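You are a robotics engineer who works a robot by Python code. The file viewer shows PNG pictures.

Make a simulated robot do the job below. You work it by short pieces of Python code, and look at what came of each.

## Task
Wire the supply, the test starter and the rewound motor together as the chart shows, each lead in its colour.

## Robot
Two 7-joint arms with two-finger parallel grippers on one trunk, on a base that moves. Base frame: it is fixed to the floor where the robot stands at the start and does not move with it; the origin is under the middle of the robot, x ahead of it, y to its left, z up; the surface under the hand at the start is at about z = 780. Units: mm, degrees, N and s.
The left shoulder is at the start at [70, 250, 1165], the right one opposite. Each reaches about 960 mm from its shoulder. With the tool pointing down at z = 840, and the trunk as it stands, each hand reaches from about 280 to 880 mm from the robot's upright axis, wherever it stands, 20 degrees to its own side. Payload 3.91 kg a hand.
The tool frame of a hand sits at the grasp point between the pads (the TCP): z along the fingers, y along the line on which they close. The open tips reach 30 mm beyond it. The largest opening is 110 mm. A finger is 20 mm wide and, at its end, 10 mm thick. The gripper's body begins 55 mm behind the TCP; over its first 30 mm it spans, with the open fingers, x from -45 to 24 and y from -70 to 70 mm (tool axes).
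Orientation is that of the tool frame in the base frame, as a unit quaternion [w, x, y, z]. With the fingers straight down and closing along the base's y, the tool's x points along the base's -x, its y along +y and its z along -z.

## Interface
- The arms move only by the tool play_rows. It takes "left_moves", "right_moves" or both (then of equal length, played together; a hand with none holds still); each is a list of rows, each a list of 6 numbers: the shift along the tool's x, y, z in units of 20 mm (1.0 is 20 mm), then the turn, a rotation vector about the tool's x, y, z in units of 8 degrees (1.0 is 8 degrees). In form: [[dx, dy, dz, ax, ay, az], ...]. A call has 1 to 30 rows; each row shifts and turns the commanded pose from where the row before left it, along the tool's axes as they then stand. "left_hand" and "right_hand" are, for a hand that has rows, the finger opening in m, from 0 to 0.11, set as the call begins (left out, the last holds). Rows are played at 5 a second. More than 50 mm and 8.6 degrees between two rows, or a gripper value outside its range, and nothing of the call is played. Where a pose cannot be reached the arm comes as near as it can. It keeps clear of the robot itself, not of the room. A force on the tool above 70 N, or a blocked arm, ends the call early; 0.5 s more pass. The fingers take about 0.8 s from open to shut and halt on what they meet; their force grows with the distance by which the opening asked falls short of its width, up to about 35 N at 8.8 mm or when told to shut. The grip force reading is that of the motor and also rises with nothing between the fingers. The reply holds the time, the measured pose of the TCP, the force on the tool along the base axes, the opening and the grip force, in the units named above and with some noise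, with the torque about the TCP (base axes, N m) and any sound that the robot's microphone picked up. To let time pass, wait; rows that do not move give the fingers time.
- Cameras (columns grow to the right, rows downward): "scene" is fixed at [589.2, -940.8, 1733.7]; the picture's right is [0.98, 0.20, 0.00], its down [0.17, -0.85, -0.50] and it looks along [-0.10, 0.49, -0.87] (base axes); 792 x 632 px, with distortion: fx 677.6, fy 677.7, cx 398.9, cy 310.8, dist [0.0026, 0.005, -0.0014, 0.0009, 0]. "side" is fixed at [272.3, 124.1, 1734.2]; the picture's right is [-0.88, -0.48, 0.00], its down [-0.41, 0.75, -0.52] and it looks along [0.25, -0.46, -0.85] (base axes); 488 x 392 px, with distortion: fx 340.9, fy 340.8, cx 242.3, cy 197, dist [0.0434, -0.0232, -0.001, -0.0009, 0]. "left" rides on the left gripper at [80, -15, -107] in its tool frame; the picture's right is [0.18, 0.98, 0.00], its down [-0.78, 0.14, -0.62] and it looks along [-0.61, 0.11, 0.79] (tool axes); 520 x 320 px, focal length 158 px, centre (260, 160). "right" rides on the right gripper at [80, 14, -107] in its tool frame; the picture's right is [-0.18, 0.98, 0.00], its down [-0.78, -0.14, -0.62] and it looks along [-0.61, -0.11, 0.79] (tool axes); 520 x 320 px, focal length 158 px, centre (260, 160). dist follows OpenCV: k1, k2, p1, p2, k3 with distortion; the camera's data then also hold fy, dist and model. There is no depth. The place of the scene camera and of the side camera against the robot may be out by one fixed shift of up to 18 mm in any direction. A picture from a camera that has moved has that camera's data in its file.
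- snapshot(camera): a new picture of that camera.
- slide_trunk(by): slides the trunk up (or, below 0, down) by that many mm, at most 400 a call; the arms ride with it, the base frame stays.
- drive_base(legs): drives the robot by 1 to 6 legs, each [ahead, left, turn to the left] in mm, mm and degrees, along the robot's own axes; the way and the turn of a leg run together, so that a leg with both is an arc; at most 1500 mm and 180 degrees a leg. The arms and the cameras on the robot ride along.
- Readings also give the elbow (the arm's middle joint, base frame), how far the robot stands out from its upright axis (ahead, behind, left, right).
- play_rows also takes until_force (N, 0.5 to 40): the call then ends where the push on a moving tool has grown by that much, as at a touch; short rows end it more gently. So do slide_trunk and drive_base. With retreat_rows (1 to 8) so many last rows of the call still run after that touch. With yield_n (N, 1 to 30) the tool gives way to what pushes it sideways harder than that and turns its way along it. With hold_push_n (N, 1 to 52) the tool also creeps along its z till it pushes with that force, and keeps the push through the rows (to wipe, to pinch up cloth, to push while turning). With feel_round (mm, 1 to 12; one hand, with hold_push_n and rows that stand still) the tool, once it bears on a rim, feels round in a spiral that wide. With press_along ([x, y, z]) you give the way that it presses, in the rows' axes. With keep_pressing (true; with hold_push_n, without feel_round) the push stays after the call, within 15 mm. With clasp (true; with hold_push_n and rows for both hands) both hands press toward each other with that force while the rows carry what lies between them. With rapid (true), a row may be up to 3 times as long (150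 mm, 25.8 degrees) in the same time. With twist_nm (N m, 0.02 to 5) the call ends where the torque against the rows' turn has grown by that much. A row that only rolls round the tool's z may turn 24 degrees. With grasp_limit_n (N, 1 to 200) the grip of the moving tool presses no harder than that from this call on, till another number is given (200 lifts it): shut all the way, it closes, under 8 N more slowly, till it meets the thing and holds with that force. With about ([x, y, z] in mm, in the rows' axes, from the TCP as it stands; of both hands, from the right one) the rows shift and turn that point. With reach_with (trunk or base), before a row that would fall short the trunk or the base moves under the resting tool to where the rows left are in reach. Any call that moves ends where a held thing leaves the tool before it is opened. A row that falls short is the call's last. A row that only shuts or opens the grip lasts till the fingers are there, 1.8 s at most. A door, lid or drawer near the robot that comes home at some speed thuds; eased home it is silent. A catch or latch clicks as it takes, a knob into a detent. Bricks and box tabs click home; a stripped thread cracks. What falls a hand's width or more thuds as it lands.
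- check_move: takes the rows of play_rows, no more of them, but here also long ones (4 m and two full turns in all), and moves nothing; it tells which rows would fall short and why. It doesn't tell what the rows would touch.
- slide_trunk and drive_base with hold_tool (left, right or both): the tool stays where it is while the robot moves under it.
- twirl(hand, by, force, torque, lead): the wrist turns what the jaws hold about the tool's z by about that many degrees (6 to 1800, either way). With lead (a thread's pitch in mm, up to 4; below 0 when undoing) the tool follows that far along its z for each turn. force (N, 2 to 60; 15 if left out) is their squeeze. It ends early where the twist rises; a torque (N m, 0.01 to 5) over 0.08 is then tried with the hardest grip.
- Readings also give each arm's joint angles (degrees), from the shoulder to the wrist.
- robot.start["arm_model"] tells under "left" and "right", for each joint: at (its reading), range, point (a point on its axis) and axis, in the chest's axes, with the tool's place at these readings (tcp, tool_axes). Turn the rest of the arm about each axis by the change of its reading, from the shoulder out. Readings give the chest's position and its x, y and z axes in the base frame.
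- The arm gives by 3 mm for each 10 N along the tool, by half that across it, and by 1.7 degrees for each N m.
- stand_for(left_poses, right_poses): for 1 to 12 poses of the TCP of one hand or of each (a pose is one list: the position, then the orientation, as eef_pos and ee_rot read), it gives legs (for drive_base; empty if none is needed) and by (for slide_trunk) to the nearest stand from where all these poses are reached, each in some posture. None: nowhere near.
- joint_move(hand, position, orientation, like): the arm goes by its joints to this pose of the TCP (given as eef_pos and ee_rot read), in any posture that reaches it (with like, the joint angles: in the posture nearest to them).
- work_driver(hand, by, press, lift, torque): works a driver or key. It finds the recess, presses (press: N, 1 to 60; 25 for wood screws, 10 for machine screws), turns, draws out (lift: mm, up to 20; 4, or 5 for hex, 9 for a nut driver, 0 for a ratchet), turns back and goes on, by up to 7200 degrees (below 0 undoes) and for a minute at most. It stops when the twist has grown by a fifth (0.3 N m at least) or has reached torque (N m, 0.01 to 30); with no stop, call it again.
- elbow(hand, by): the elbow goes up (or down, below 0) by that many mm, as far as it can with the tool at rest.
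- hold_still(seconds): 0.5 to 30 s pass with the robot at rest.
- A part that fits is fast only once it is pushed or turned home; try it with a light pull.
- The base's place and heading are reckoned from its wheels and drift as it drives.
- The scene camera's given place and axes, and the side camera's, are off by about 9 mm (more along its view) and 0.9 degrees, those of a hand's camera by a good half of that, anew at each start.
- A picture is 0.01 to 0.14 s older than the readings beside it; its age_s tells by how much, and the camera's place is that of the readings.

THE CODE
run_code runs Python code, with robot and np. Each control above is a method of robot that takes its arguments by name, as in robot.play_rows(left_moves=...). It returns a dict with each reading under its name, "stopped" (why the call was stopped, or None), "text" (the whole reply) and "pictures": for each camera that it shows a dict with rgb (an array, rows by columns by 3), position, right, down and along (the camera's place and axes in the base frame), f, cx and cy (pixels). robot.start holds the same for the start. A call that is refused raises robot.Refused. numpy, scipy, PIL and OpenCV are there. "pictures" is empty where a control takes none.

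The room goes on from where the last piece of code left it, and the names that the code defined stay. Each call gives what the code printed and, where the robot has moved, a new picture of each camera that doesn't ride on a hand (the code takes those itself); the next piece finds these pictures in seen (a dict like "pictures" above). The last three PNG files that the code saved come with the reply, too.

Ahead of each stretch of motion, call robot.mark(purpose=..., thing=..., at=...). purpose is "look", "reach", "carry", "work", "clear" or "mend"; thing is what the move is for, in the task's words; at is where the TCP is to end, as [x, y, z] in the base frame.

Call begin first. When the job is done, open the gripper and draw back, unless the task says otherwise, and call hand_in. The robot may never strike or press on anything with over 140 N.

Request:
begin()

```text
The code runs in /workdir/runs/start0.
time_s: 0.0
left_eef_pos: [494.4, -86.8, 1107.4]
left_ee_rot: [-0.001, 0.0, 1.0, 0.0]
left_ft_force: [0.9, 0.0, -0.3]
left_ft_torque: [-0.01, 0.0, 0.04]
left_opening: 109.7
left_grasp_force: 0.0
left_joint angles: [94.8, 6.1, -75.8, 94.4, -84.0, 104.2, -90.4]
left_elbow: [466.0, 272.4, 1202.0]
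right_eef_pos: [392.6, -423.6, 1045.8]
right_ee_rot: [0.0, 0.0, 1.0, 0.0]
right_ft_force: [-0.5, -0.1, 0.2]
right_ft_torque: [-0.01, -0.01, 0.0]
right_opening: 109.9
right_grasp_force: 0.0
right_joint angles: [30.7, 83.3, -14.8, 128.9, -84.5, 106.0, -137.8]
right_elbow: [111.0, -644.9, 1129.8]
trunk travel left (down, up): [-600.0, 340.0]
robot x, y, heading: [0.1, -0.3, -0.2]
stands out: [546.0, 290.0, 335.0, 727.0]
chest position: [3.4, -0.9, 1167.9]
chest axes: [[1.0, 0.0, -0.0029], [0.0, 1.0, 0.0016], [0.0029, -0.0016, 1.0]]
at 0 s; pictures: scene, side
```

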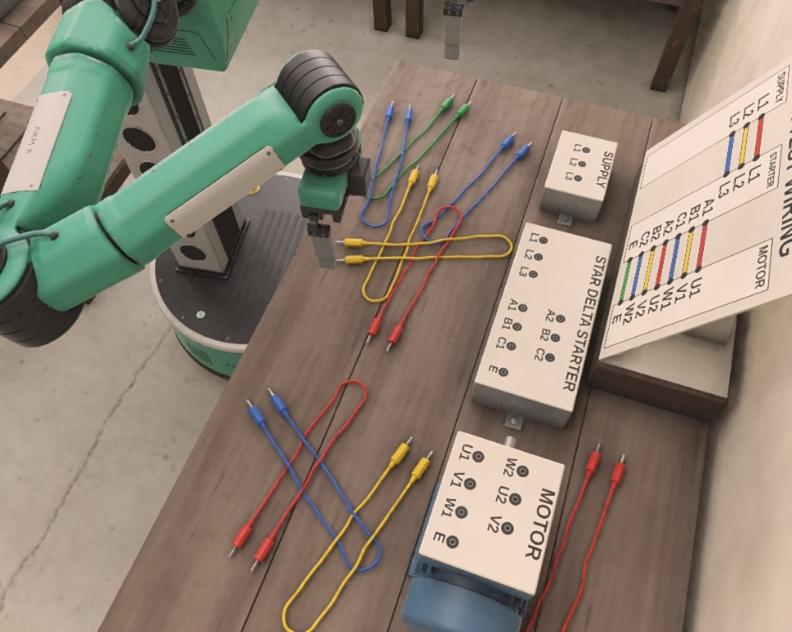

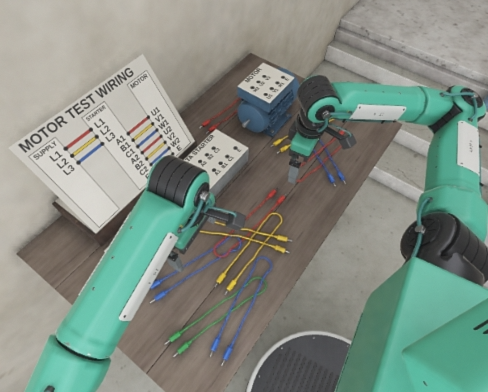

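```python
from PIL import Image
import cv2, json
S=robot.start
print(S.keys())
print(S['arm_model'])
for k,p in S['pictures'].items():
    print(k,{a:b for a,b in p.items() if a!='rgb'})
def save(img,name,box=None,z=1):
    if isinstance(img,dict): img=img['rgb']
    im=Image.fromarray(np.asarray(img).astype(np.uint8))
    if box: im=im.crop(box)
    if z!=1: im=im.resize((int(im.width*z),int(im.height*z)),Image.BICUBIC)
    im.save(name)
sc0=S['pictures']['scene']; sd0=S['pictures']['side']
l=robot.snapshot(camera='left'); r=robot.snapshot(camera='right')
print(l.keys())
l0=l['pictures']['left']; r0=r['pictures']['right']
print({a:b for a,b in l0.items() if a!='rgb'})
save(l0,'l.png',z=2.5);save(r0,'r.png',z=2.5)
save(sc0,'chart.png',(580,40,792,380),4)
```

```text
dict_keys(['stopped', 'text', 'time_s', 'left_eef_pos', 'left_ee_rot', 'left_ft_force', 'left_ft_torque', 'left_opening', 'left_grasp_force', 'left_joint angles', 'left_elbow', 'right_eef_pos', 'right_ee_rot', 'right_ft_force', 'right_ft_torque', 'right_opening', 'right_grasp_force', 'right_joint angles', 'right_elbow', 'trunk travel left (down, up)', 'robot x, y, heading', 'stands out', 'chest position', 'chest axes', 'pictures', 'arm_model'])
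{'left': {'at': [94.81, 6.1, -75.81, 94.41, -84.04, 104.18, -90.36], 'range': [[-66.0, 170.0], [-23.0, 147.0], [-147.0, 147.0], [2.0, 144.0], [-164.0, 164.0], [-115.0, 115.0], [-172.0, 172.0]], 'point': [[66.6, 176.3, -2.8], [66.6, 251.9, -2.9], [185.5, 264.6, 7.4], [464.5, 275.1, 36.6], [484.9, 161.1, 68.0], [486.2, -82.7, 130.2], [486.4, -82.8, 75.2]], 'axis': [[0.0, -1.0, 0.0016], [-0.0867, 0.0016, 0.9962], [-0.9906, -0.1064, -0.086], [0.11, -0.2453, -0.9632], [-0.0049, 0.9689, -0.2473], [1.0, 0.0063, 0.0048], [-0.0049, 0.0023, 1.0]], 'slides': [False, False, False, False, False, False, False], 'tcp': [487.1, -83.2, -59.8], 'tool_axes': [[-1.0, -0.0001, -0.0049], [-0.0001, 1.0, -0.0023], [0.0049, -0.0023, -1.0]]}, 'right': {'at': [30.72, 83.31, -14.82, 128.87, -84.45, 106.04, -137.76], 'range': [[-66.0, 170.0], [-23.0, 147.0], [-147.0, 147.0], [2.0, 144.0], [-164.0, 164.0], [-115.0, 115.0], [-172.0, 172.0]], 'point': [[66.6, -172.5, -2.2], [66.6, -248.1, -2.1], [73.8, -367.3, -13.9], [109.7, -644.9, -35.9], [206.7, -583.3, -1.0], [385.4, -420.6, 69.0], [385.6, -420.7, 14.0]], 'axis': [[0.0, -1.0, 0.0016], [-0.8582, -0.0008, -0.5133], [0.0598, -0.9934, -0.0983], [-0.2734, -0.111, 0.9555], [0.7099, 0.647, 0.2783], [-0.6725, 0.7401, -0.0052], [0.0049, -0.0025, -1.0]], 'slides': [False, False, False, False, False, False, False], 'tcp': [386.3, -421.0, -121.0], 'tool_axes': [[-1.0, -0.0003, -0.0049], [-0.0003, 1.0, -0.0025], [0.0049, -0.0025, -1.0]]}}
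scene {'position': array([ 589.2, -940.8, 1733.7]), 'right': array([0.9804, 0.1971, 0.    ]), 'down': array([ 0.1705, -0.8481, -0.5016]), 'along': array([-0.0989,  0.4917, -0.8651]), 'f': 677.6, 'cx': 398.9, 'cy': 310.8, 'fy': 677.7, 'dist': array([ 0.0026,  0.005 , -0.0014,  0.0009,  0.    ]), 'model': 'radial', 'age_s': 0.04}
right {'position': array([ 312.3, -408.5, 1153.6]), 'right': array([0.1766, 0.9842, 0.0022]), 'down': array([ 0.7759, -0.1406,  0.615 ]), 'along': array([ 0.6057, -0.107 , -0.7885]), 'f': 157.5, 'cx': 260.0, 'cy': 160.0, 'age_s': 0.021}
left {'position': array([ 411.7, -101.6, 1215. ]), 'right': array([-1.788e-01,  9.839e-01,  4.000e-04]), 'down': array([0.7753, 0.1407, 0.6157]), 'along': array([ 0.6057,  0.1103, -0.788 ]), 'f': 157.5, 'cx': 260.0, 'cy': 160.0, 'age_s': 0.018}
side {'position': array([ 272.3,  124.1, 1734.2]), 'right': array([-0.8791, -0.4766,  0.    ]), 'down': array([-0.406 ,  0.7489, -0.5238]), 'along': array([ 0.2496, -0.4605, -0.8518]), 'f': 340.9, 'cx': 242.3, 'cy': 197.0, 'fy': 340.8, 'dist': array([ 0.0434, -0.0232, -0.001 , -0.0009,  0.    ]), 'model': 'radial', 'age_s': 0.045}
dict_keys(['stopped', 'text', 'taken', 'pictures'])
{'position': array([ 411.7, -101.6, 1215. ]), 'right': array([-1.788e-01,  9.839e-01,  4.000e-04]), 'down': array([0.7753, 0.1407, 0.6157]), 'along': array([ 0.6057,  0.1103, -0.788 ]), 'f': 157.5, 'cx': 260.0, 'cy': 160.0, 'age_s': 0.018}
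at 0 s; pictures: l.png, r.png, chart.png
```

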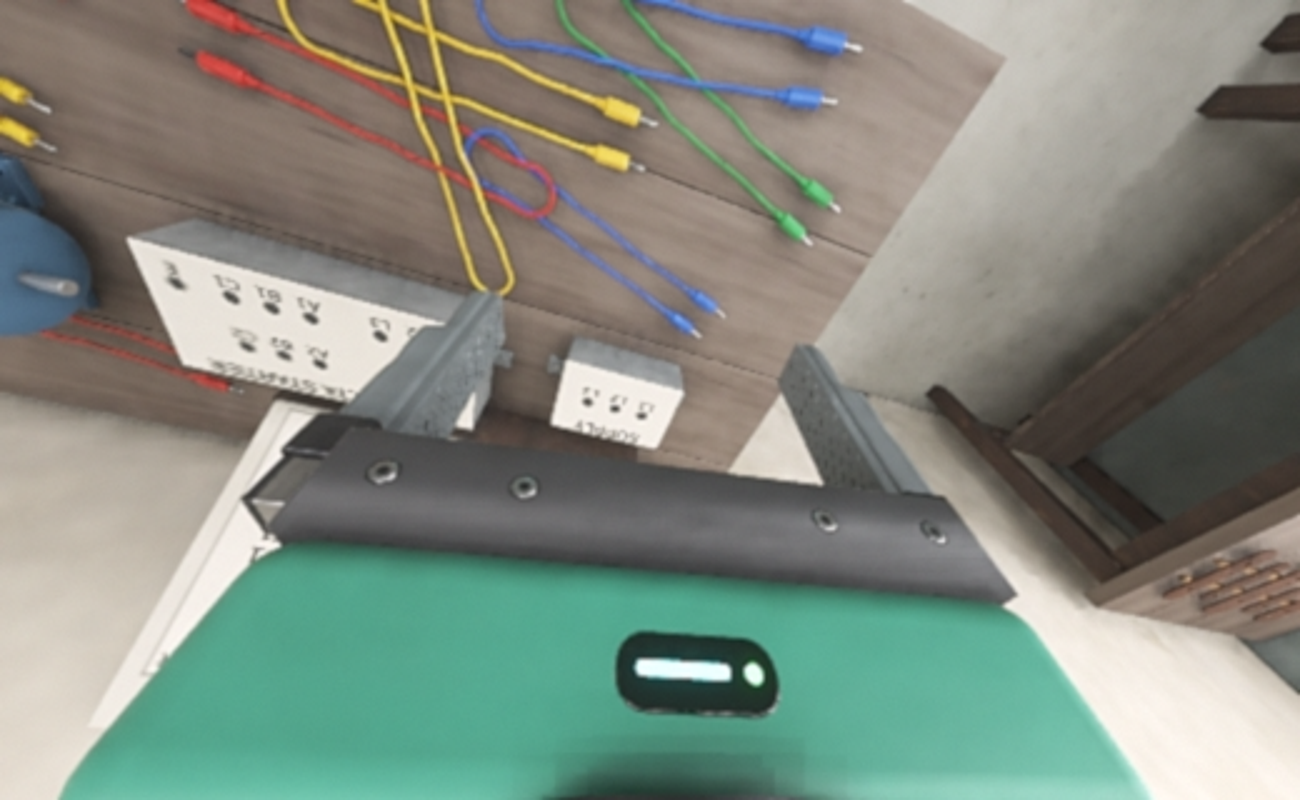

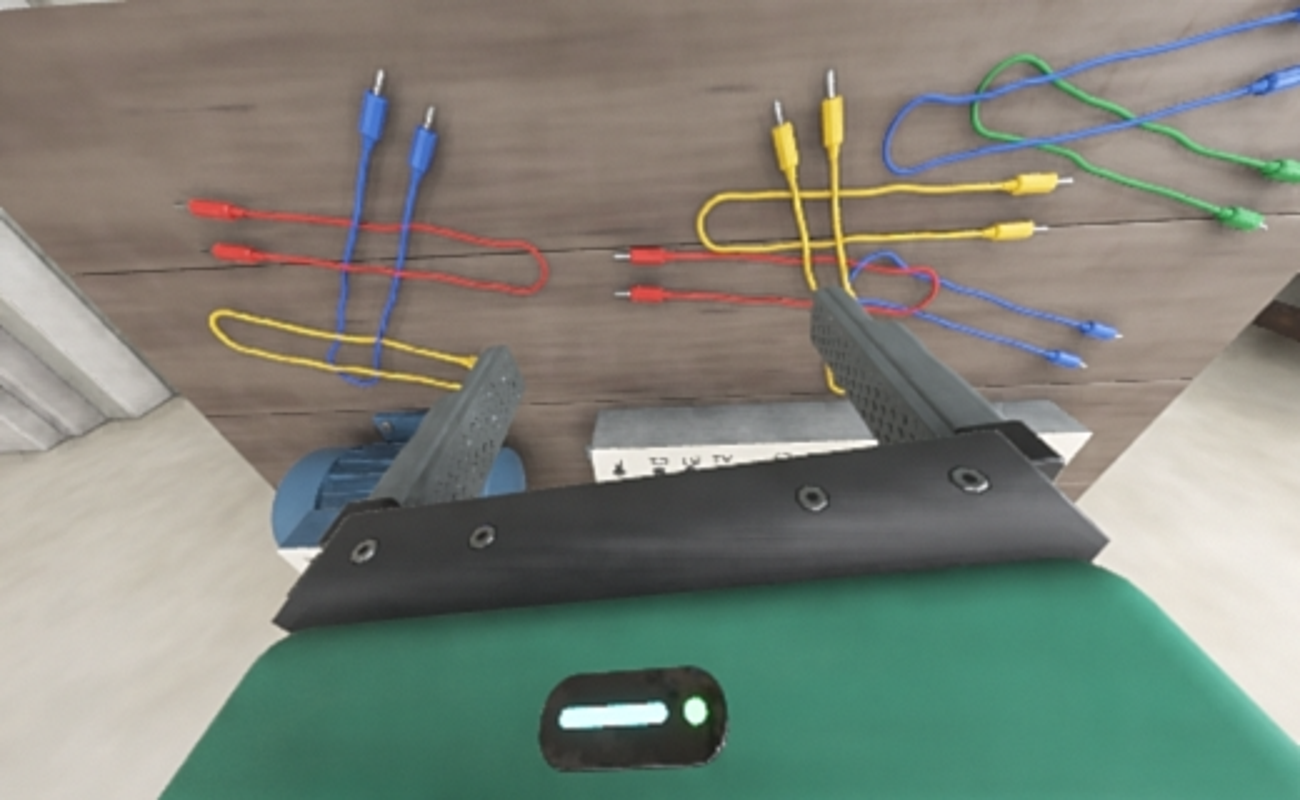

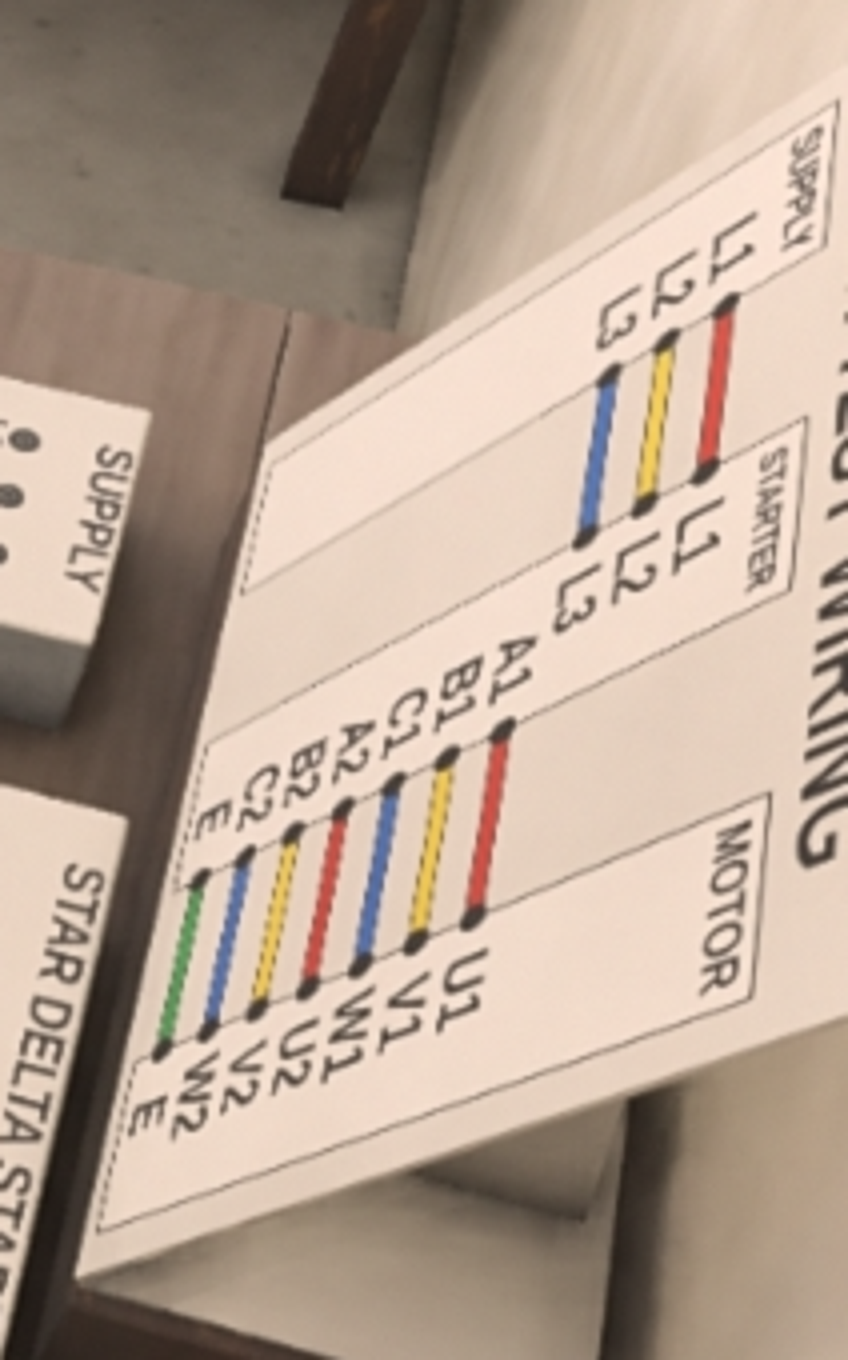

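```python
save(sc0,'a.png',(320,80,640,370),4)
save(sc0,'b.png',(210,360,650,632),3)
save(sd0,'c.png',(110,40,370,392),4)
```

```text
at 0 s; pictures: a.png, b.png, c.png
```

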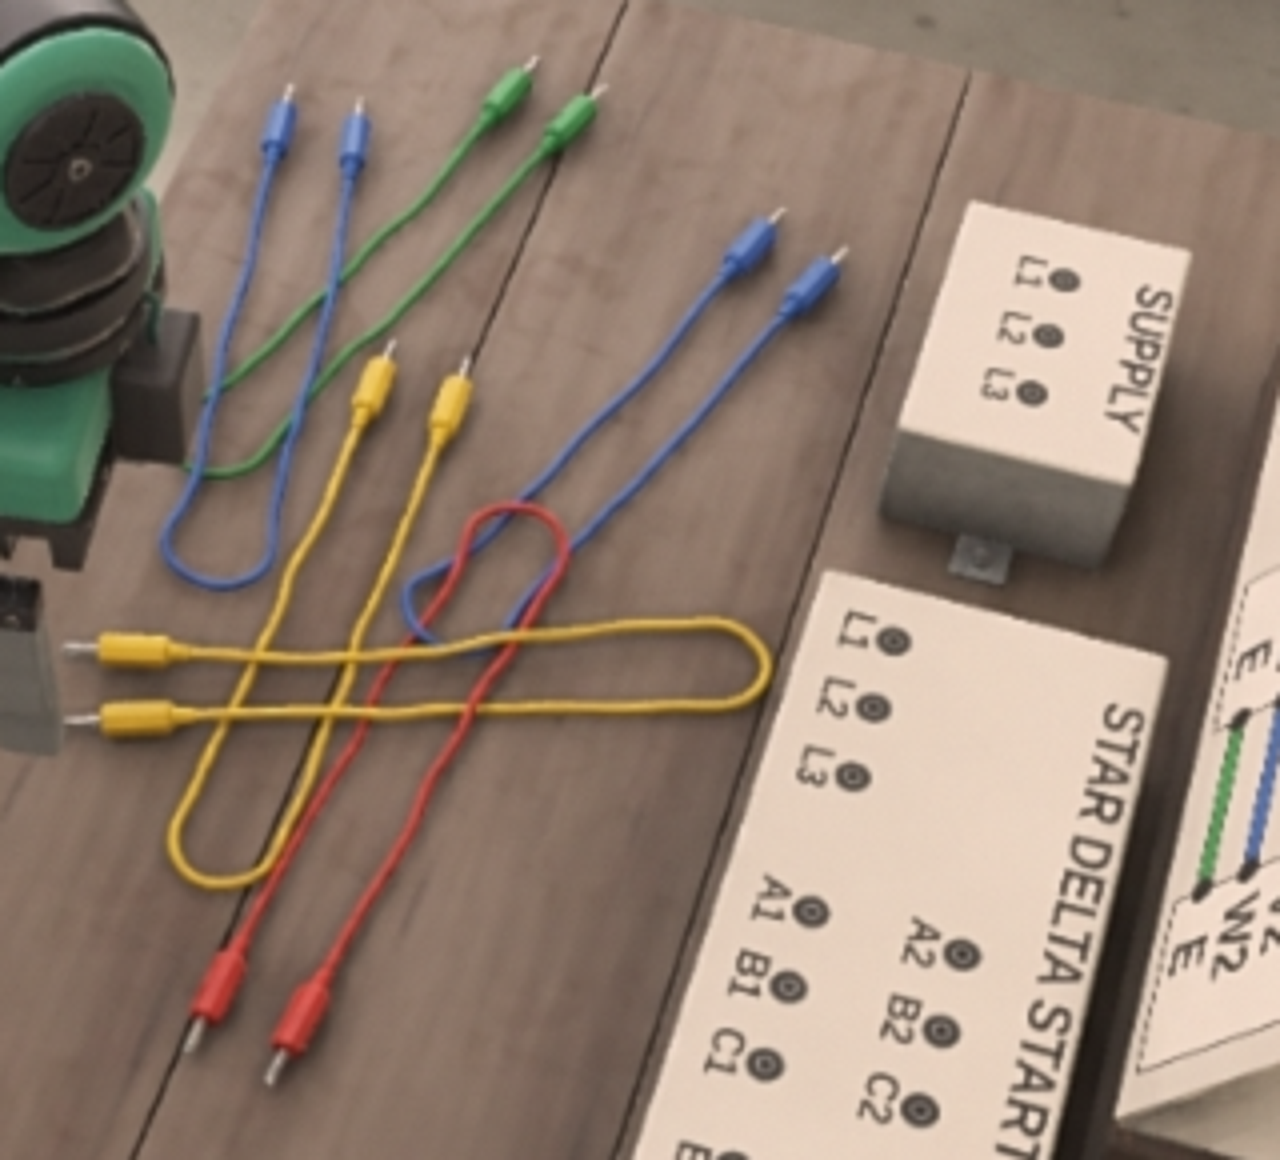

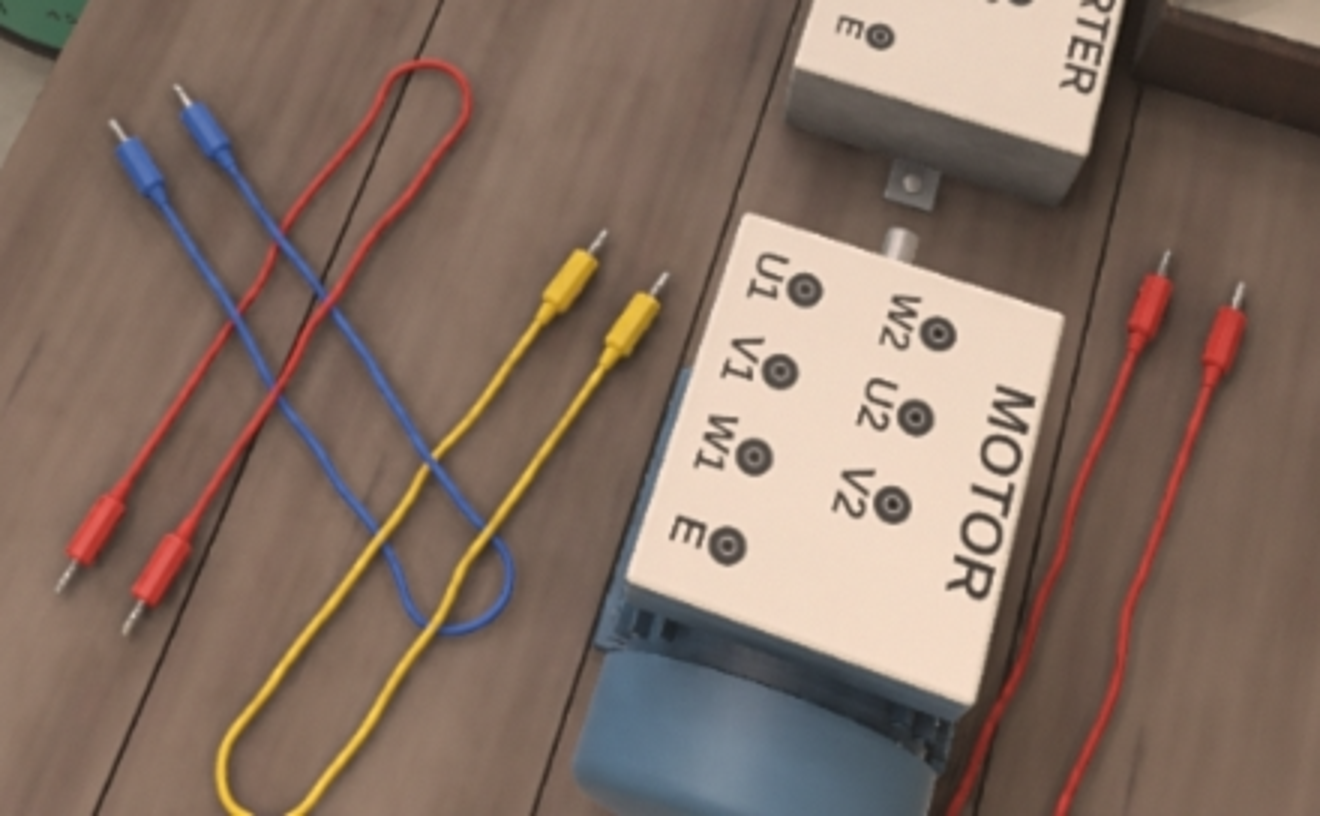

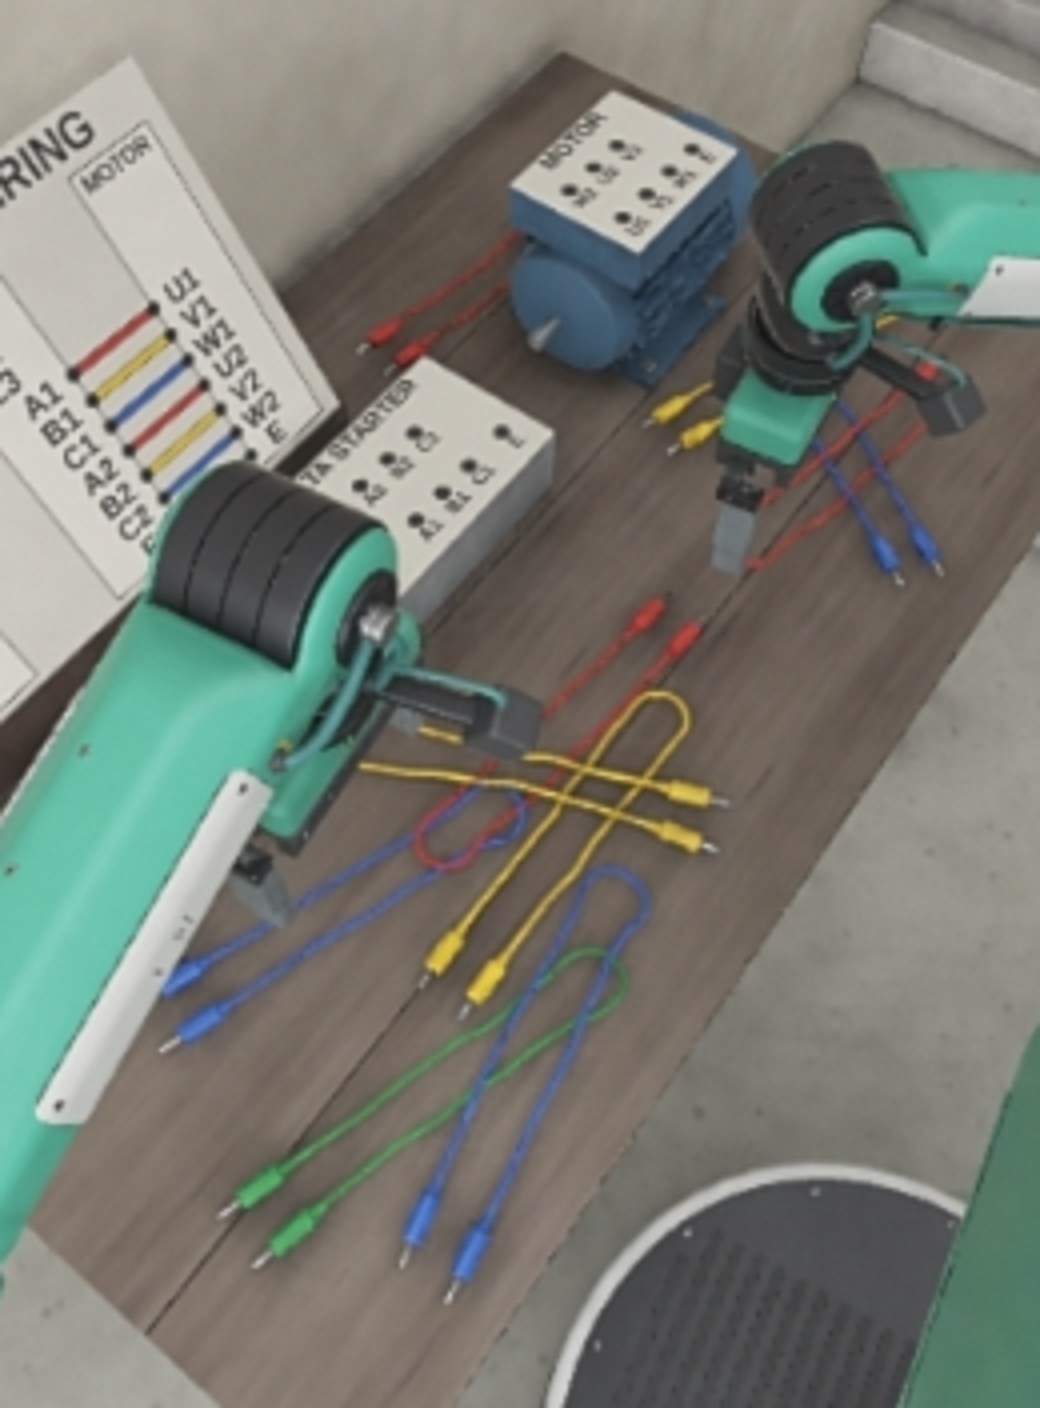

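```python
from scipy.spatial.transform import Rotation as Rot
from scipy.optimize import least_squares
np.set_printoptions(precision=1,suppress=True,linewidth=160)
def camR(c):
    M=np.array([c['right'],c['down'],c['along']],float)
    u,s,vt=np.linalg.svd(M); return u@vt
def proj(c,P):
    P=np.atleast_2d(P).astype(float); q=(P-c['position'])@camR(c).T
    x=q[:,0]/q[:,2];y=q[:,1]/q[:,2]
    if 'dist' in c:
        k1,k2,p1,p2,k3=c['dist'];r2=x*x+y*y;g=1+k1*r2+k2*r2**2
        x,y=x*g+2*p1*x*y+p2*(r2+2*x*x),y*g+p1*(r2+2*y*y)+2*p2*x*y
    return np.c_[c['f']*x+c['cx'],c.get('fy',c['f'])*y+c['cy']]
def ray(c,uv):
    K=np.array([[c['f'],0,c['cx']],[0,c.get('fy',c['f']),c['cy']],[0,0,1]])
    n=cv2.undistortPoints(np.array(uv,float).reshape(1,1,2),K,np.array(c.get('dist',np.zeros(5)),float))[0,0]
    d=camR(c).T@np.r_[n,1]; return d/np.linalg.norm(d)
def onz(c,uv,z):
    d=ray(c,uv); return c['position']+d*(z-c['position'][2])/d[2]
def tri(obs):
    A=np.zeros((3,3));b=np.zeros(3)
    for c,uv in obs:
        d=ray(c,uv);M=np.eye(3)-np.outer(d,d);A+=M;b+=M@c['position']
    P=np.linalg.solve(A,b); return P,[proj(c,P)[0]-uv for c,uv in obs]
def blob(c,uv,r=5):
    g=c['rgb'].astype(float).mean(2);u,v=uv
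    for i in range(4):
        x0,y0=int(round(u)),int(round(v));R=int(r)+2
        ys,xs=np.mgrid[y0-R:y0+R+1,x0-R:x0+R+1];p=g[ys,xs]
        m=(xs-u)**2+(ys-v)**2<=r*r
        w=np.clip((np.percentile(p,85)-p)/(np.percentile(p,85)-p.min())*2-0.4,0,1)*m
        u,v=(w*xs).sum()/w.sum(),(w*ys).sum()/w.sum()
    return np.array([u,v])
A=lambda x,y:(320+x/4-.5,80+y/4-.5)
B=lambda x,y:(210+x/3-.5,360+y/3-.5)
C=lambda x,y:(110+x/4-.5,40+y/4-.5)
H=lambda x,y:(x/2.5-.5,y/2.5-.5)
so_sc={'sL1':A(1065,281),'sL2':A(1048,336),'sL3':A(1031,393),'L1':A(893,641),'L2':A(873,708),'L3':A(853,776),'A1':A(811,912),'B1':A(788,987),'C1':A(765,1064),'A2':A(962,955),'B2':A(941,1031),'C2':A(920,1110),'E':B(879,36),
'U1':B(804,290),'V1':B(779,372),'W1':B(754,457),'mE':B(727,546),'W2':B(938,333),'U2':B(915,417),'V2':B(892,505)}
so_sd={'A1':C(416,520),'B1':C(442,493),'C1':C(469,466),'E':C(502,431),'A2':C(361,486),'B2':C(388,459),'C2':C(414,432),'U1':C(623,217),'V1':C(647,193),'W1':C(669,171),'mE':C(692,149),'W2':C(570,190),'U2':C(594,167),'V2':C(617,146)}
so_l={'sL1':H(642,411),'sL2':H(615,406),'sL3':H(589,401),'L3':H(380,335),'A1':H(310,317),'B1':H(271,307),'C1':H(231,297),'E':H(177,283),'A2':H(320,362),'B2':H(283,354),'C2':H(247,345)}
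for k in so_sc:
    so_sc[k]=blob(sc0,so_sc[k],5.5 if k[0] in 's' else 6 if k in('L1','L2','L3','A1','B1','C1','A2','B2','C2','E') else 7.5)
    o=[(sc0,so_sc[k])]
    if k in so_sd: o.append((sd0,so_sd[k]))
    if k in so_l: o.append((l0,so_l[k]))
    if len(o)>1:
        P,e=tri(o);print(k,P,np.array(e).ravel())
# plug body centres
pl_sc={'b1a':A(279,127),'b1b':A(354,139),'ga':A(507,96),'gb':A(573,123),'b2a':A(750,248),'b2b':A(812,286),'y1a':A(375,385),'y1b':A(452,403),'y2a':A(134,650),'y2b':A(137,717),'r1a':A(219,986),'r1b':A(301,1017),
'b3a':B(139,166),'b3b':B(205,130),'r2a':B(95,530),'r2b':B(162,569),'y3a':B(571,280),'y3b':B(633,323),'r3a':B(1151,305),'r3b':B(1224,338)}
pl_sd={'b1a':C(472,1255),'b1b':C(420,1222),'ga':C(291,1235),'gb':C(257,1189),'b2a':C(199,1026),'y1a':C(485,985),'y1b':C(444,954),'y2a':C(681,837),'y2b':C(690,793),'r1a':C(683,637),'r1b':C(649,613),'b3a':C(927,546),'b3b':C(885,555),'y3a':C(699,435),'y3b':C(670,409),'r3a':C(410,354),'r3b':C(383,335)}
pl_l={'b1a':H(825,41),'b1b':H(804,98),'ga':H(817,193),'gb':H(792,226),'b2a':H(705,303),'b2b':H(683,323),'y1a':H(622,111),'y1b':H(611,157),'r1b':H(219,67)}
pl_r={'b3a':H(373,116),'b3b':H(423,149),'r2a':H(208,209),'r2b':H(232,252),'r1a':H(648,256),'r1b':H(648,294),'y2b':H(784,144),'y2a':H(832,120),'y1a':H(1036,184),'y1b':H(1014,231),'b2a':H(1103,331),'b2b':H(1068,359),'gb':H(1243,218)}
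for k in pl_sc:
    o=[(sc0,pl_sc[k])]
    for c,d in((sd0,pl_sd),(l0,pl_l),(r0,pl_r)):
        if k in d:o.append((c,d[k]))
    if len(o)>1:
        P,e=tri(o);print(k,P,np.array(e).ravel())
```

```text
sL1 [737.6 -50.  831.4] [-5.6  4.5  1.3  3.5]
sL2 [732.6 -85.7 834.3] [-5.5  4.1  1.2  3.4]
sL3 [ 728.4 -119.1  835.2] [-5.1  3.5  1.1  3.1]
L3 [ 668.3 -340.6  851.9] [-7.4  2.6  1.8  4.4]
A1 [ 659.6 -402.7  851.6] [-7.1  1.9  0.8 -0.5  3.4  4.8]
B1 [ 654.7 -436.2  851.9] [-7.2  1.7  0.9 -0.5  4.   5. ]
C1 [ 649.7 -470.   852.4] [-7.6  1.5  0.7 -0.5  4.2  5.1]
A2 [ 716.6 -411.   851.1] [-7.4  2.6  0.8 -0.5  3.2  4.5]
B2 [ 711.5 -445.1  852.4] [-7.6  2.3  0.9 -0.6  3.6  4.5]
C2 [ 706.6 -478.7  852.7] [-7.6  2.2  0.9 -0.4  3.7  4.8]
E [ 643.3 -513.8  853.1] [-7.7  1.3  0.7 -0.3  4.3  5.3]
U1 [ 626.3 -677.5  959.3] [-3.7  0.5 -1.3 -0.3]
V1 [ 621.3 -711.5  959.9] [-3.9  0.5 -1.3 -0.3]
W1 [ 616.8 -745.1  959.1] [-3.7  0.4 -1.2 -0.3]
mE [ 611.8 -779.   958.9] [-4.   0.4 -1.3 -0.3]
W2 [ 679.1 -684.9  959.9] [-3.8  0.5 -1.3 -0.4]
U2 [ 674.2 -718.9  960.1] [-3.9  0.5 -1.3 -0.4]
V2 [ 669.5 -752.5  959.1] [-4.   0.5 -1.3 -0.4]
b1a [362.6  35.9 781.7] [-5.4  0.2  0.  -0.8 -0.2  6.6]
b1b [400.7  35.  780.8] [-5.2  0.7  0.4 -0.6  0.1  6. ]
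ga [469.5  81.2 776.1] [-4.8  1.6  0.6 -0.1  0.2  4.9]
gb [498.5  69.8 785. ] [ -7.4  -2.5   1.7   0.9   2.4   3.6 -11.9   6.5]
b2a [594.7   3.3 786.8] [-6.8 -2.6  0.9  0.8  2.6  2.6 -8.7  3.7]
b2b [625.  -14.5 784.7] [-7.5 -2.1  2.9  2.5 -7.7  2.6]
y1a [ 435.4 -116.4  789.1] [-7.9 -2.9  1.3  0.   3.1  4.9 -7.   6.1]
y1b [ 471.6 -121.3  789.7] [-8.1 -2.6  1.2  0.2  3.2  4.6 -6.6  5.3]
y2a [ 364.4 -278.6  781.7] [-6.1 -2.  -0.3  1.7 -3.3  7.9]
y2b [ 373.8 -313.9  782. ] [-6.3 -1.5 -0.4  1.8 -2.4  7.4]
r1a [ 438.5 -436.2  781.5] [-5.5 -0.3 -0.8  1.9 -1.1  4.4]
r1b [ 468.9 -445.3  790.1] [-8.7 -2.4  0.7  0.7  7.3  7.5 -2.5  3.3]
b3a [ 296.6 -619.3  783. ] [-6.8 -0.6 -0.7  0.8  2.4  5.5]
b3b [ 323.5 -594.2  781.8] [-6.5 -0.3 -0.5  1.   1.8  5.4]
r2a [ 330.7 -792.4  784.1] [-7.1 -0.1  5.2  4. ]
r2b [ 365.6 -802.9  783.1] [-7.   0.3  4.6  3.4]
y3a [ 522.2 -636.6  787.8] [-4.9  0.4 -1.9 -0.4]
y3b [ 556.4 -651.3  788.6] [-4.   0.4 -1.6 -0.3]
r3a [ 795.9 -595.5  791.2] [-4.   0.7 -1.4 -0.6]
r3b [ 830.7 -604.5  790.4] [-4.   0.7 -1.4 -0.6]
at 0 s; pictures: none, as the robot has not moved
```

```python
def q2R(q): return Rot.from_quat([q[1],q[2],q[3],q[0]]).as_matrix()
def R2q(R): x,y,z,w=Rot.from_matrix(R).as_quat(); return [float(w),float(x),float(y),float(z)]
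# views: name -> (kind, picture); corrections are in each camera's own axes
views={'sc0':('scene',sc0),'sd0':('side',sd0),'l0':('left',l0),'r0':('right',r0)}
corr={k:np.zeros(6) for k in('scene','side','left','right')}
def fix(c,kind,cr=None):
    v=(cr or corr)[kind];R=camR(c);R2=Rot.from_rotvec(np.radians(v[3:])).as_matrix()@R
    d=dict(c);d['position']=c['position']+R.T@v[:3];d['right'],d['down'],d['along']=R2;return d
OBS=[]
for k in so_sc:
    OBS.append((k,'sc0',so_sc[k],0.3))
    if k in so_sd: OBS.append((k,'sd0',blob(sd0,so_sd[k],2.6),0.3))
    if k in so_l: OBS.append((k,'l0',np.array(so_l[k]),0.7))
for k in pl_sc:
    for v,d in(('sc0',pl_sc),('sd0',pl_sd),('l0',pl_l),('r0',pl_r)):
        if k in d: OBS.append((k,v,np.array(d[k]),0.7))
def BA(verbose=True):
    names=sorted({o[0] for o in OBS});kinds=list(corr)
    P0=[]
    for n in names:
        P0.append(tri([(fix(views[v][1],views[v][0]),uv) for k,v,uv,s in OBS if k==n])[0])
    ix={n:i for i,n in enumerate(names)}
    byv={v:[o for o in OBS if o[1]==v] for v in views}
    groups=[[n for n in g if n in ix] for g in(list(pl_sc),['sL1','sL2','sL3'],['L1','L2','L3','A1','B1','C1','A2','B2','C2','E'],['U1','V1','W1','mE','W2','U2','V2'])]
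    def res(x,det=False):
        cr={k:x[6*i:6*i+6] for i,k in enumerate(kinds)};P=x[24:].reshape(-1,3);r=[];D={}
        for v,oo in byv.items():
            if not oo: continue
            c=fix(views[v][1],views[v][0],cr)
            e=proj(c,P[[ix[o[0]] for o in oo]])-np.array([o[2] for o in oo]);D[v]=e
            r.append((e/np.array([o[3] for o in oo])[:,None]).ravel())
        for k in kinds:
            r.append(cr[k]/(np.r_[10,10,12,.6,.6,.6] if k in('scene','side') else np.r_[3,3,3,.35,.35,.35]))
        for g in groups:
            z=P[[ix[n] for n in g],2];r.append((z-z.mean())/0.5)
        return D if det else np.concatenate(r)
    Ps=np.array(P0)
    s=least_squares(res,np.r_[np.concatenate([corr[k] for k in kinds]),Ps.ravel()],loss='soft_l1',f_scale=2)
    for i,k in enumerate(kinds): corr[k]=s.x[6*i:6*i+6]
    PT={n:s.x[24:].reshape(-1,3)[i] for n,i in ix.items()}
    if verbose:
        for k in kinds: print(k,np.round(corr[k],2).tolist())
        for v,e in res(s.x,True).items(): print(v,len(e),'rms %.2f max %.2f'%(np.sqrt((e**2).mean()),abs(e).max()))
    return PT
OBS=[o for o in OBS if o[0] not in('L1','L2')]
PT=BA()
for k,v in PT.items(): print(k,v)
```

```text
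scene [-8.06, 1.6, 8.9, -0.6, 0.71, -0.37]
side [7.09, 2.44, 8.07, 0.09, -0.13, 0.15]
left [3.48, 1.09, -3.12, 0.29, -0.61, 0.07]
right [-2.1, 1.26, 3.85, -0.09, 0.4, -0.43]
sc0 38 rms 0.22 max 0.80
sd0 31 rms 0.19 max 0.70
l0 20 rms 0.32 max 1.23
r0 13 rms 0.36 max 0.64
A1 [ 646.2 -395.7  856.5]
A2 [ 702.6 -403.6  856.4]
B1 [ 641.5 -429.2  856.4]
B2 [ 697.8 -437.4  856.6]
C1 [ 636.9 -462.8  856.4]
C2 [ 692.9 -470.8  856.4]
E [ 630.6 -506.2  856.3]
L3 [ 655.3 -332.3  856.5]
U1 [ 609.3 -671.6  960.4]
U2 [ 656.8 -712.6  960.4]
V1 [ 604.5 -705.3  960.4]
V2 [ 652.  -746.2  960.4]
W1 [ 599.8 -738.8  960.4]
W2 [ 661.6 -679.   960.4]
b1a [352.4  35.  794.9]
b1b [389.5  33.9 794.9]
b2a [584.2   0.1 794.9]
b2b [614.7 -18.7 794.8]
b3a [ 288.3 -614.   794.8]
b3b [ 314.3 -589.3  794.7]
ga [456.3  77.5 794.8]
gb [489.8  65.4 794.7]
mE [ 595.  -772.3  960.3]
r1a [ 426.1 -435.   794.9]
r1b [ 460.3 -442.8  795. ]
r2a [ 320.2 -784.8  794.9]
r2b [ 354.4 -794.9  794.9]
r3a [ 775.  -589.7  794.9]
r3b [ 809.  -598.9  794.8]
sL1 [720.5 -47.4 845.3]
sL2 [715.8 -81.2 845.4]
sL3 [ 711.1 -114.8  845.3]
y1a [ 428.1 -117.3  794.8]
y1b [ 463.8 -121.8  794.9]
y2a [ 354.9 -281.7  794.8]
y2b [ 363.9 -315.9  794.8]
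y3a [ 505.9 -630.2  794.8]
y3b [ 538.8 -645.   794.8]
at 0 s; pictures: none, as the robot has not moved
```

```python
AM=S['arm_model']
def rodr(a,t):
    K=np.array([[0,-a[2],a[1]],[a[2],0,-a[0]],[-a[1],a[0],0]]);return np.eye(3)+np.sin(t)*K+(1-np.cos(t))*K@K
MD={h:dict(at=np.array(AM[h]['at']),rg=np.array(AM[h]['range']),pt=np.array(AM[h]['point']),ax=np.array([np.array(a)/np.linalg.norm(a) for a in AM[h]['axis']]),tcp=np.array(AM[h]['tcp']),R=np.array(AM[h]['tool_axes']).T) for h in AM}
def fk(h,q):
    m=MD[h];R=np.eye(3);t=np.zeros(3);pts=[];axs=[]
    for i in range(7):
        pts.append(R@m['pt'][i]+t);axs.append(R@m['ax'][i])
        Ri=rodr(m['ax'][i],np.radians(q[i]-m['at'][i]));ti=m['pt'][i]-Ri@m['pt'][i]
        t=R@ti+t;R=R@Ri
    return R@m['tcp']+t,R@m['R'],np.array(pts),np.array(axs)
def ik(h,p,R,q0,chest=(3.4,-.9,1167.9),hd=0,it=60,mg=3):
    Rb=rodr([0,0,1],np.radians(hd));p=Rb.T@(np.array(p)-chest);R=Rb.T@R
    q=np.array(q0,float);rg=MD[h]['rg']
    for i in range(it):
        pp,RR,pts,axs=fk(h,q)
        e=np.r_[(p-pp)/300,Rot.from_matrix(R@RR.T).as_rotvec()]
        if np.linalg.norm(e)<1e-3: break
        J=np.r_[np.cross(axs,pp-pts).T/300,axs.T];w=np.ones(7)
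        for k in range(2):
            Jw=J*w;dq=np.degrees(Jw.T@np.linalg.solve(Jw@Jw.T+1e-3*np.eye(6),e))
            bad=((q<=rg[:,0]+mg)&(dq<0))|((q>=rg[:,1]-mg)&(dq>0))
            if not bad.any():break
            w[bad]=0
        dq*=min(1,20/abs(dq).max());q=np.clip(q+dq,rg[:,0]+mg,rg[:,1]-mg)
    return q,np.linalg.norm(e),pts@Rb.T+chest
tips={'b1a':A(291,86),'b1b':A(361,98),'ga':A(537,58),'gb':A(606,86),'b2a':A(784,209),'b2b':A(846,248),'y1a':A(394,340),'y1b':A(467,358),'y2a':A(65,651),'y2b':A(65,720),'r1a':A(189,1051),'r1b':A(270,1084),
'b3a':B(111,121),'b3b':B(177,85),'r2a':B(59,594),'r2b':B(126,634),'y3a':B(605,231),'y3b':B(667,273),'r3a':B(1169,251),'r3b':B(1242,283)}
scf=fix(sc0,'scene');PD={}
for k in tips:
    a=onz(scf,pl_sc[k],794.8);b=onz(scf,tips[k],794.8);PD[k]=np.degrees(np.arctan2(*(b-a)[[1,0]]))
    print(k,a,'dir %.0f  centre-tip %.1f'%(PD[k],np.linalg.norm(b-a)))
for k,e in {'b1':A(220,587),'g':A(190,460),'b2':A(420,630),'y1':A(215,885),'y2':A(768,665),'r1':A(520,507),'b3':B(490,620),'r2':B(435,63),'y3':B(255,825)}.items():
    print(k,onz(scf,e,790),np.linalg.norm(onz(scf,e,790)-(PT[k+'a']+PT[k+'b'])/2))
for k in('L1','L2'): PT[k]=onz(scf,so_sc[k],856.4)
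for n,z,pp in(('sup',845.3,[A(972,200),A(1190,251),A(1131,484),A(898,430)]),('st',856.4,[A(826,571),A(1168,660),B(1086,155),B(794,67)]),('mot',960.4,[B(745,212),B(1064,316),B(972,705),B(627,580)]),('chart',790,[(600,359),(725,400),(714,420),(590,385)])):
    print(n,[onz(scf,p,z) for p in pp])
print('table edge',onz(scf,(398,61),788),onz(scf,(100,630),788),onz(scf,(685,630),788),onz(scf,(680,120),788))
print(np.linalg.norm(np.diff(MD['right']['pt'],axis=0),axis=1))
```

```text
b1a [351.5  35.8 794.8] dir 90  centre-tip 28.6
b1b [388.7  34.4 794.8] dir 94  centre-tip 28.1
ga [456.3  76.8 794.8] dir 71  centre-tip 30.5
gb [490.6  64.3 794.8] dir 67  centre-tip 30.4
b2a [584.   -1.9 794.8] dir 65  centre-tip 30.6
b2b [614.9 -20.5 794.8] dir 64  centre-tip 29.7
y1a [ 427.9 -116.9  794.8] dir 83  centre-tip 28.4
y1b [ 463.9 -121.   794.8] dir 86  centre-tip 27.8
y2a [ 355.  -281.7  794.8] dir -168  centre-tip 29.4
y2b [ 364.3 -315.2  794.8] dir -166  centre-tip 30.2
r1a [ 425.9 -435.   794.8] dir -100  centre-tip 31.0
r1b [ 460.5 -442.5  794.8] dir -101  centre-tip 31.7
b3a [ 287.3 -614.4  794.8] dir 136  centre-tip 29.0
b3b [ 313.7 -589.9  794.8] dir 135  centre-tip 29.3
r2a [ 320.5 -784.5  794.8] dir -103  centre-tip 30.1
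r2b [ 354.9 -794.7  794.8] dir -104  centre-tip 30.1
y3a [ 506.3 -630.1  794.8] dir 67  centre-tip 29.2
y3b [ 538.9 -644.9  794.8] dir 67  centre-tip 29.3
r3a [ 775.1 -589.5  794.8] dir 76  centre-tip 29.1
r3b [ 809.  -598.9  794.8] dir 76  centre-tip 29.3
b1 [ 382.7 -238.4  790. ] 273.1138728676423
g [ 354.1 -171.3  790. ] 270.3858922676978
b2 [ 472. -245.  790.] 267.9397894197245
y1 [ 413.4 -386.8  790. ] 269.2738423023247
y2 [ 620.1 -235.6  790. ] 268.3415815719886
r1 [ 503.2 -170.4  790. ] 275.15187772663046
b3 [ 501.4 -786.4  790. ] 272.4381762240706
r2 [ 416.2 -530.6  790. ] 271.02954457566045
y3 [ 422.7 -885.2  790. ] 266.95661789413384
sup [array([677.4,  -5.8, 845.3]), array([773.4, -19.6, 845.3]), array([ 754.6, -157. ,  845.3]), array([ 657.3, -145.5,  845.3])]
st [array([ 634.8, -234.8,  856.4]), array([ 771. , -253.9,  856.4]), array([ 729.5, -547.6,  856.4]), array([ 593.2, -529.5,  856.4])]
mot [array([ 581.6, -644.5,  960.4]), array([ 708.1, -662.6,  960.4]), array([ 687.3, -808.8,  960.4]), array([ 561.4, -791.2,  960.4])]
chart [array([ 777.5, -423.4,  790. ]), array([ 960.8, -456.7,  790. ]), array([ 944., -492.,  790.]), array([ 765. , -470.2,  790. ])]
table edge [337.7 188.3 788. ] [ 179.3 -928.5  788. ] [ 900.1 -783.6  788. ] [901.  120.3 788. ]
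[ 75.6 120.  280.8 120.1 251.6  55. ]
at 0 s; pictures: none, as the robot has not moved
```

```python
import time
Z=np.array([0,0,1.])
def hv(a): return np.array([np.cos(np.radians(a)),np.sin(np.radians(a)),0])
def toolR(p,u,th):
    s,c=np.sin(np.radians(th)),np.cos(np.radians(th));z=s*p-c*u;x=c*p+s*u;return np.c_[x,np.cross(z,x),z]
def pickpose(P,a,th):
    R=toolR(hv(a),Z,th);return np.array(P)-R@np.array([-3,0,23.]),R
def inspose(P,a,th,up=20):
    R=toolR(-Z,hv(a),th);return np.array(P)+Z*up-R@np.array([-3,0,23.]),R
rng=np.random.default_rng(0)
def best(h,p,R,chest,hd,n=14):
    out=[]
    for i in range(n):
        rg=MD[h]['rg'];q0=MD[h]['at']+rng.normal(size=7)*[30,30,40,20,60,30,80]*(i>0)
        q,e,pts=ik(h,p,R,np.clip(q0,rg[:,0]+5,rg[:,1]-5),chest,hd)
        if e<2e-3 and pts[3,2]>950: out.append((np.minimum(q-rg[:,0],rg[:,1]-q).min(),q,pts[3]))
    return max(out,key=lambda t:t[0]) if out else None
ch=(63,-250,1168);hd=-8
for k in pl_sc:
    if k[-1]=='b' and k!='r3b':continue
    p,R=pickpose(PT[k],PD[k],20 if k[:2]=='r3' else 48)
    for h in('right','left'): print(k,h,best(h,p,R,ch,hd))
for k in('sL1','L2','A2','E','U1','V2'):
    p,R=inspose(PT[k],172,48)
    for h in('right','left'): print(k,h,best(h,p,R,ch,hd))
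```

```text
b1a right None
b1a left (np.float64(5.963977307914746), array([  81.2,   36.5, -133. ,  138. , -109.1,  107.9, -149.3]), array([ 516.8,  168.7, 1101.4]))
ga right (np.float64(8.604493124663042), array([  62.5,  -14.4, -103. ,   88.5, -147.2,   44.2,   43.2]), array([ 445.6, -435.2,  986.3]))
ga left None
b2a right (np.float64(18.459371247866496), array([  63.1,   -4.5,  -95.3,   83.2,   43.9,  -39.2, -152.8]), array([ 452.2, -503.6,  985.8]))
b2a left (np.float64(4.208432207622437), array([  78.2,   41.1, -114. ,  116.3, -132.8,  110.8,  155.9]), array([ 501.1,  194.3, 1093.7]))
y1a right (np.float64(24.953324428814085), array([  72. ,   12.8, -110.7,  114.3,   38.5,  -31.6, -147. ]), array([ 454.1, -626.7, 1038.4]))
y1a left (np.float64(13.139265917086703), array([  93.7,    6.5, -133.9,  119.3,  -89.2,   94.6, -157.2]), array([ 563.6,  -34.5, 1178. ]))
y2a right (np.float64(19.27076626788846), array([  68.2,   10.3, -100.7,   98. ,  -68.2,   95.7, -110. ]), array([ 451.5, -607.8, 1016.3]))
y2a left (np.float64(34.18244929040462), array([  75.9,   25.8, -110.2,  109.8,  -59.9,   62.5,  -92.1]), array([ 538.4,   95.9, 1069.6]))
r1a right (np.float64(8.67484602537229), array([  86.9,    7.3, -123.8,  109.2,  -91.3,  105. , -163.3]), array([ 483.6, -594.4, 1134.8]))
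r1a left (np.float64(30.33719438533899), array([  56.3,   23.6,  -91.5,  113.7, -123.2,   41. ,   -1.3]), array([492.6,  86.8, 957.5]))
b3a right (np.float64(27.26474889722931), array([  35.5,   77.3,  -67.2,  116.7,  -67.6,   84.1, -114.2]), array([ 108. , -897. , 1084.9]))
b3a left None
r2a right (np.float64(3.0), array([  55.1,   74.3,  -95.1,  128.9, -141.4,  112. ,  157.4]), array([ 144.4, -895.6, 1092.5]))
r2a left None
y3a right (np.float64(38.30198728639503), array([  4.1,  58.2, -15.4, 105.7, -81.1,  63.8, -64.4]), array([  82.2, -844.1,  953.1]))
y3a left None
r3a right (np.float64(47.80826769063306), array([ 76.5,  31.1, -91.7,  54.8, -75.7,  67.2, -65.7]), array([ 408.1, -740.3, 1084.4]))
r3a left None
r3b right (np.float64(38.95442616339654), array([ 79.7,  24.3, -99.7,  41. , -65.5,  67. , -73.5]), array([ 436.7, -701.4, 1097.2]))
r3b left None
sL1 right None
sL1 left (np.float64(17.485496746103706), array([  74.2,   60.4,  -94.4,  116.9, -146.5,   60.1, -105.9]), array([ 415.9,  295.8, 1105.1]))
L2 right (np.float64(20.47020486117478), array([  81.9,   14.3, -101.9,  105.7, -143.5,   84. ,  -80. ]), array([ 467.8, -638. , 1108. ]))
L2 left (np.float64(25.558061118757394), array([  99. ,   17.6, -121.4,  112.4, -137.8,   70.3,  -67.2]), array([ 558. ,   40.8, 1216.4]))
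A2 right (np.float64(22.258100039284784), array([  86.9,   26.4, -106.7,  105.5, -141.7,   71.4,  -85.4]), array([ 434.6, -715. , 1141.6]))
A2 left (np.float64(26.761983969034358), array([  97.3,    3.8, -119. ,   93. , -129.9,   66.4,  -72.9]), array([ 559.6,  -56.6, 1207.3]))
E right (np.float64(9.664844259737464), array([  53.4,   44.4,  -69.4,  120.9, -154.3,   82.4, -109.6]), array([ 299.6, -803.4,  994.7]))
E left (np.float64(16.479715293306803), array([  82.9,   -6.5, -102.8,   86.1, -138.4,   83.6,  -78.8]), array([ 543. , -128.7, 1113.3]))
U1 right (np.float64(20.478814261822066), array([ -42.6,  124.2,   25.5,  123.5, -130.7,   41.3,  -95.1]), array([ 217.4, -851.2, 1325.5]))
U1 left None
V2 right (np.float64(33.13299579646447), array([  90.8,   72.4,  -95.7,  110.9, -122.2,   54.4, -130.3]), array([ 180.8, -896.1, 1166.8]))
V2 left None
at 0 s; pictures: none, as the robot has not moved
```

```python
N={}
for cam in('scene','right','left','side'):
    N[cam]=np.mean([robot.snapshot(camera=cam)['pictures'][cam]['rgb'].astype(float) for i in range(5)],0)
save(N['scene'],'a.png',(295,180,475,310),7)
save(N['scene'],'b.png',(230,380,450,590),6)
save(N['right'],'c.png',(230,10,430,140),6)
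```

```text
at 0 s; pictures: a.png, b.png, c.png
```

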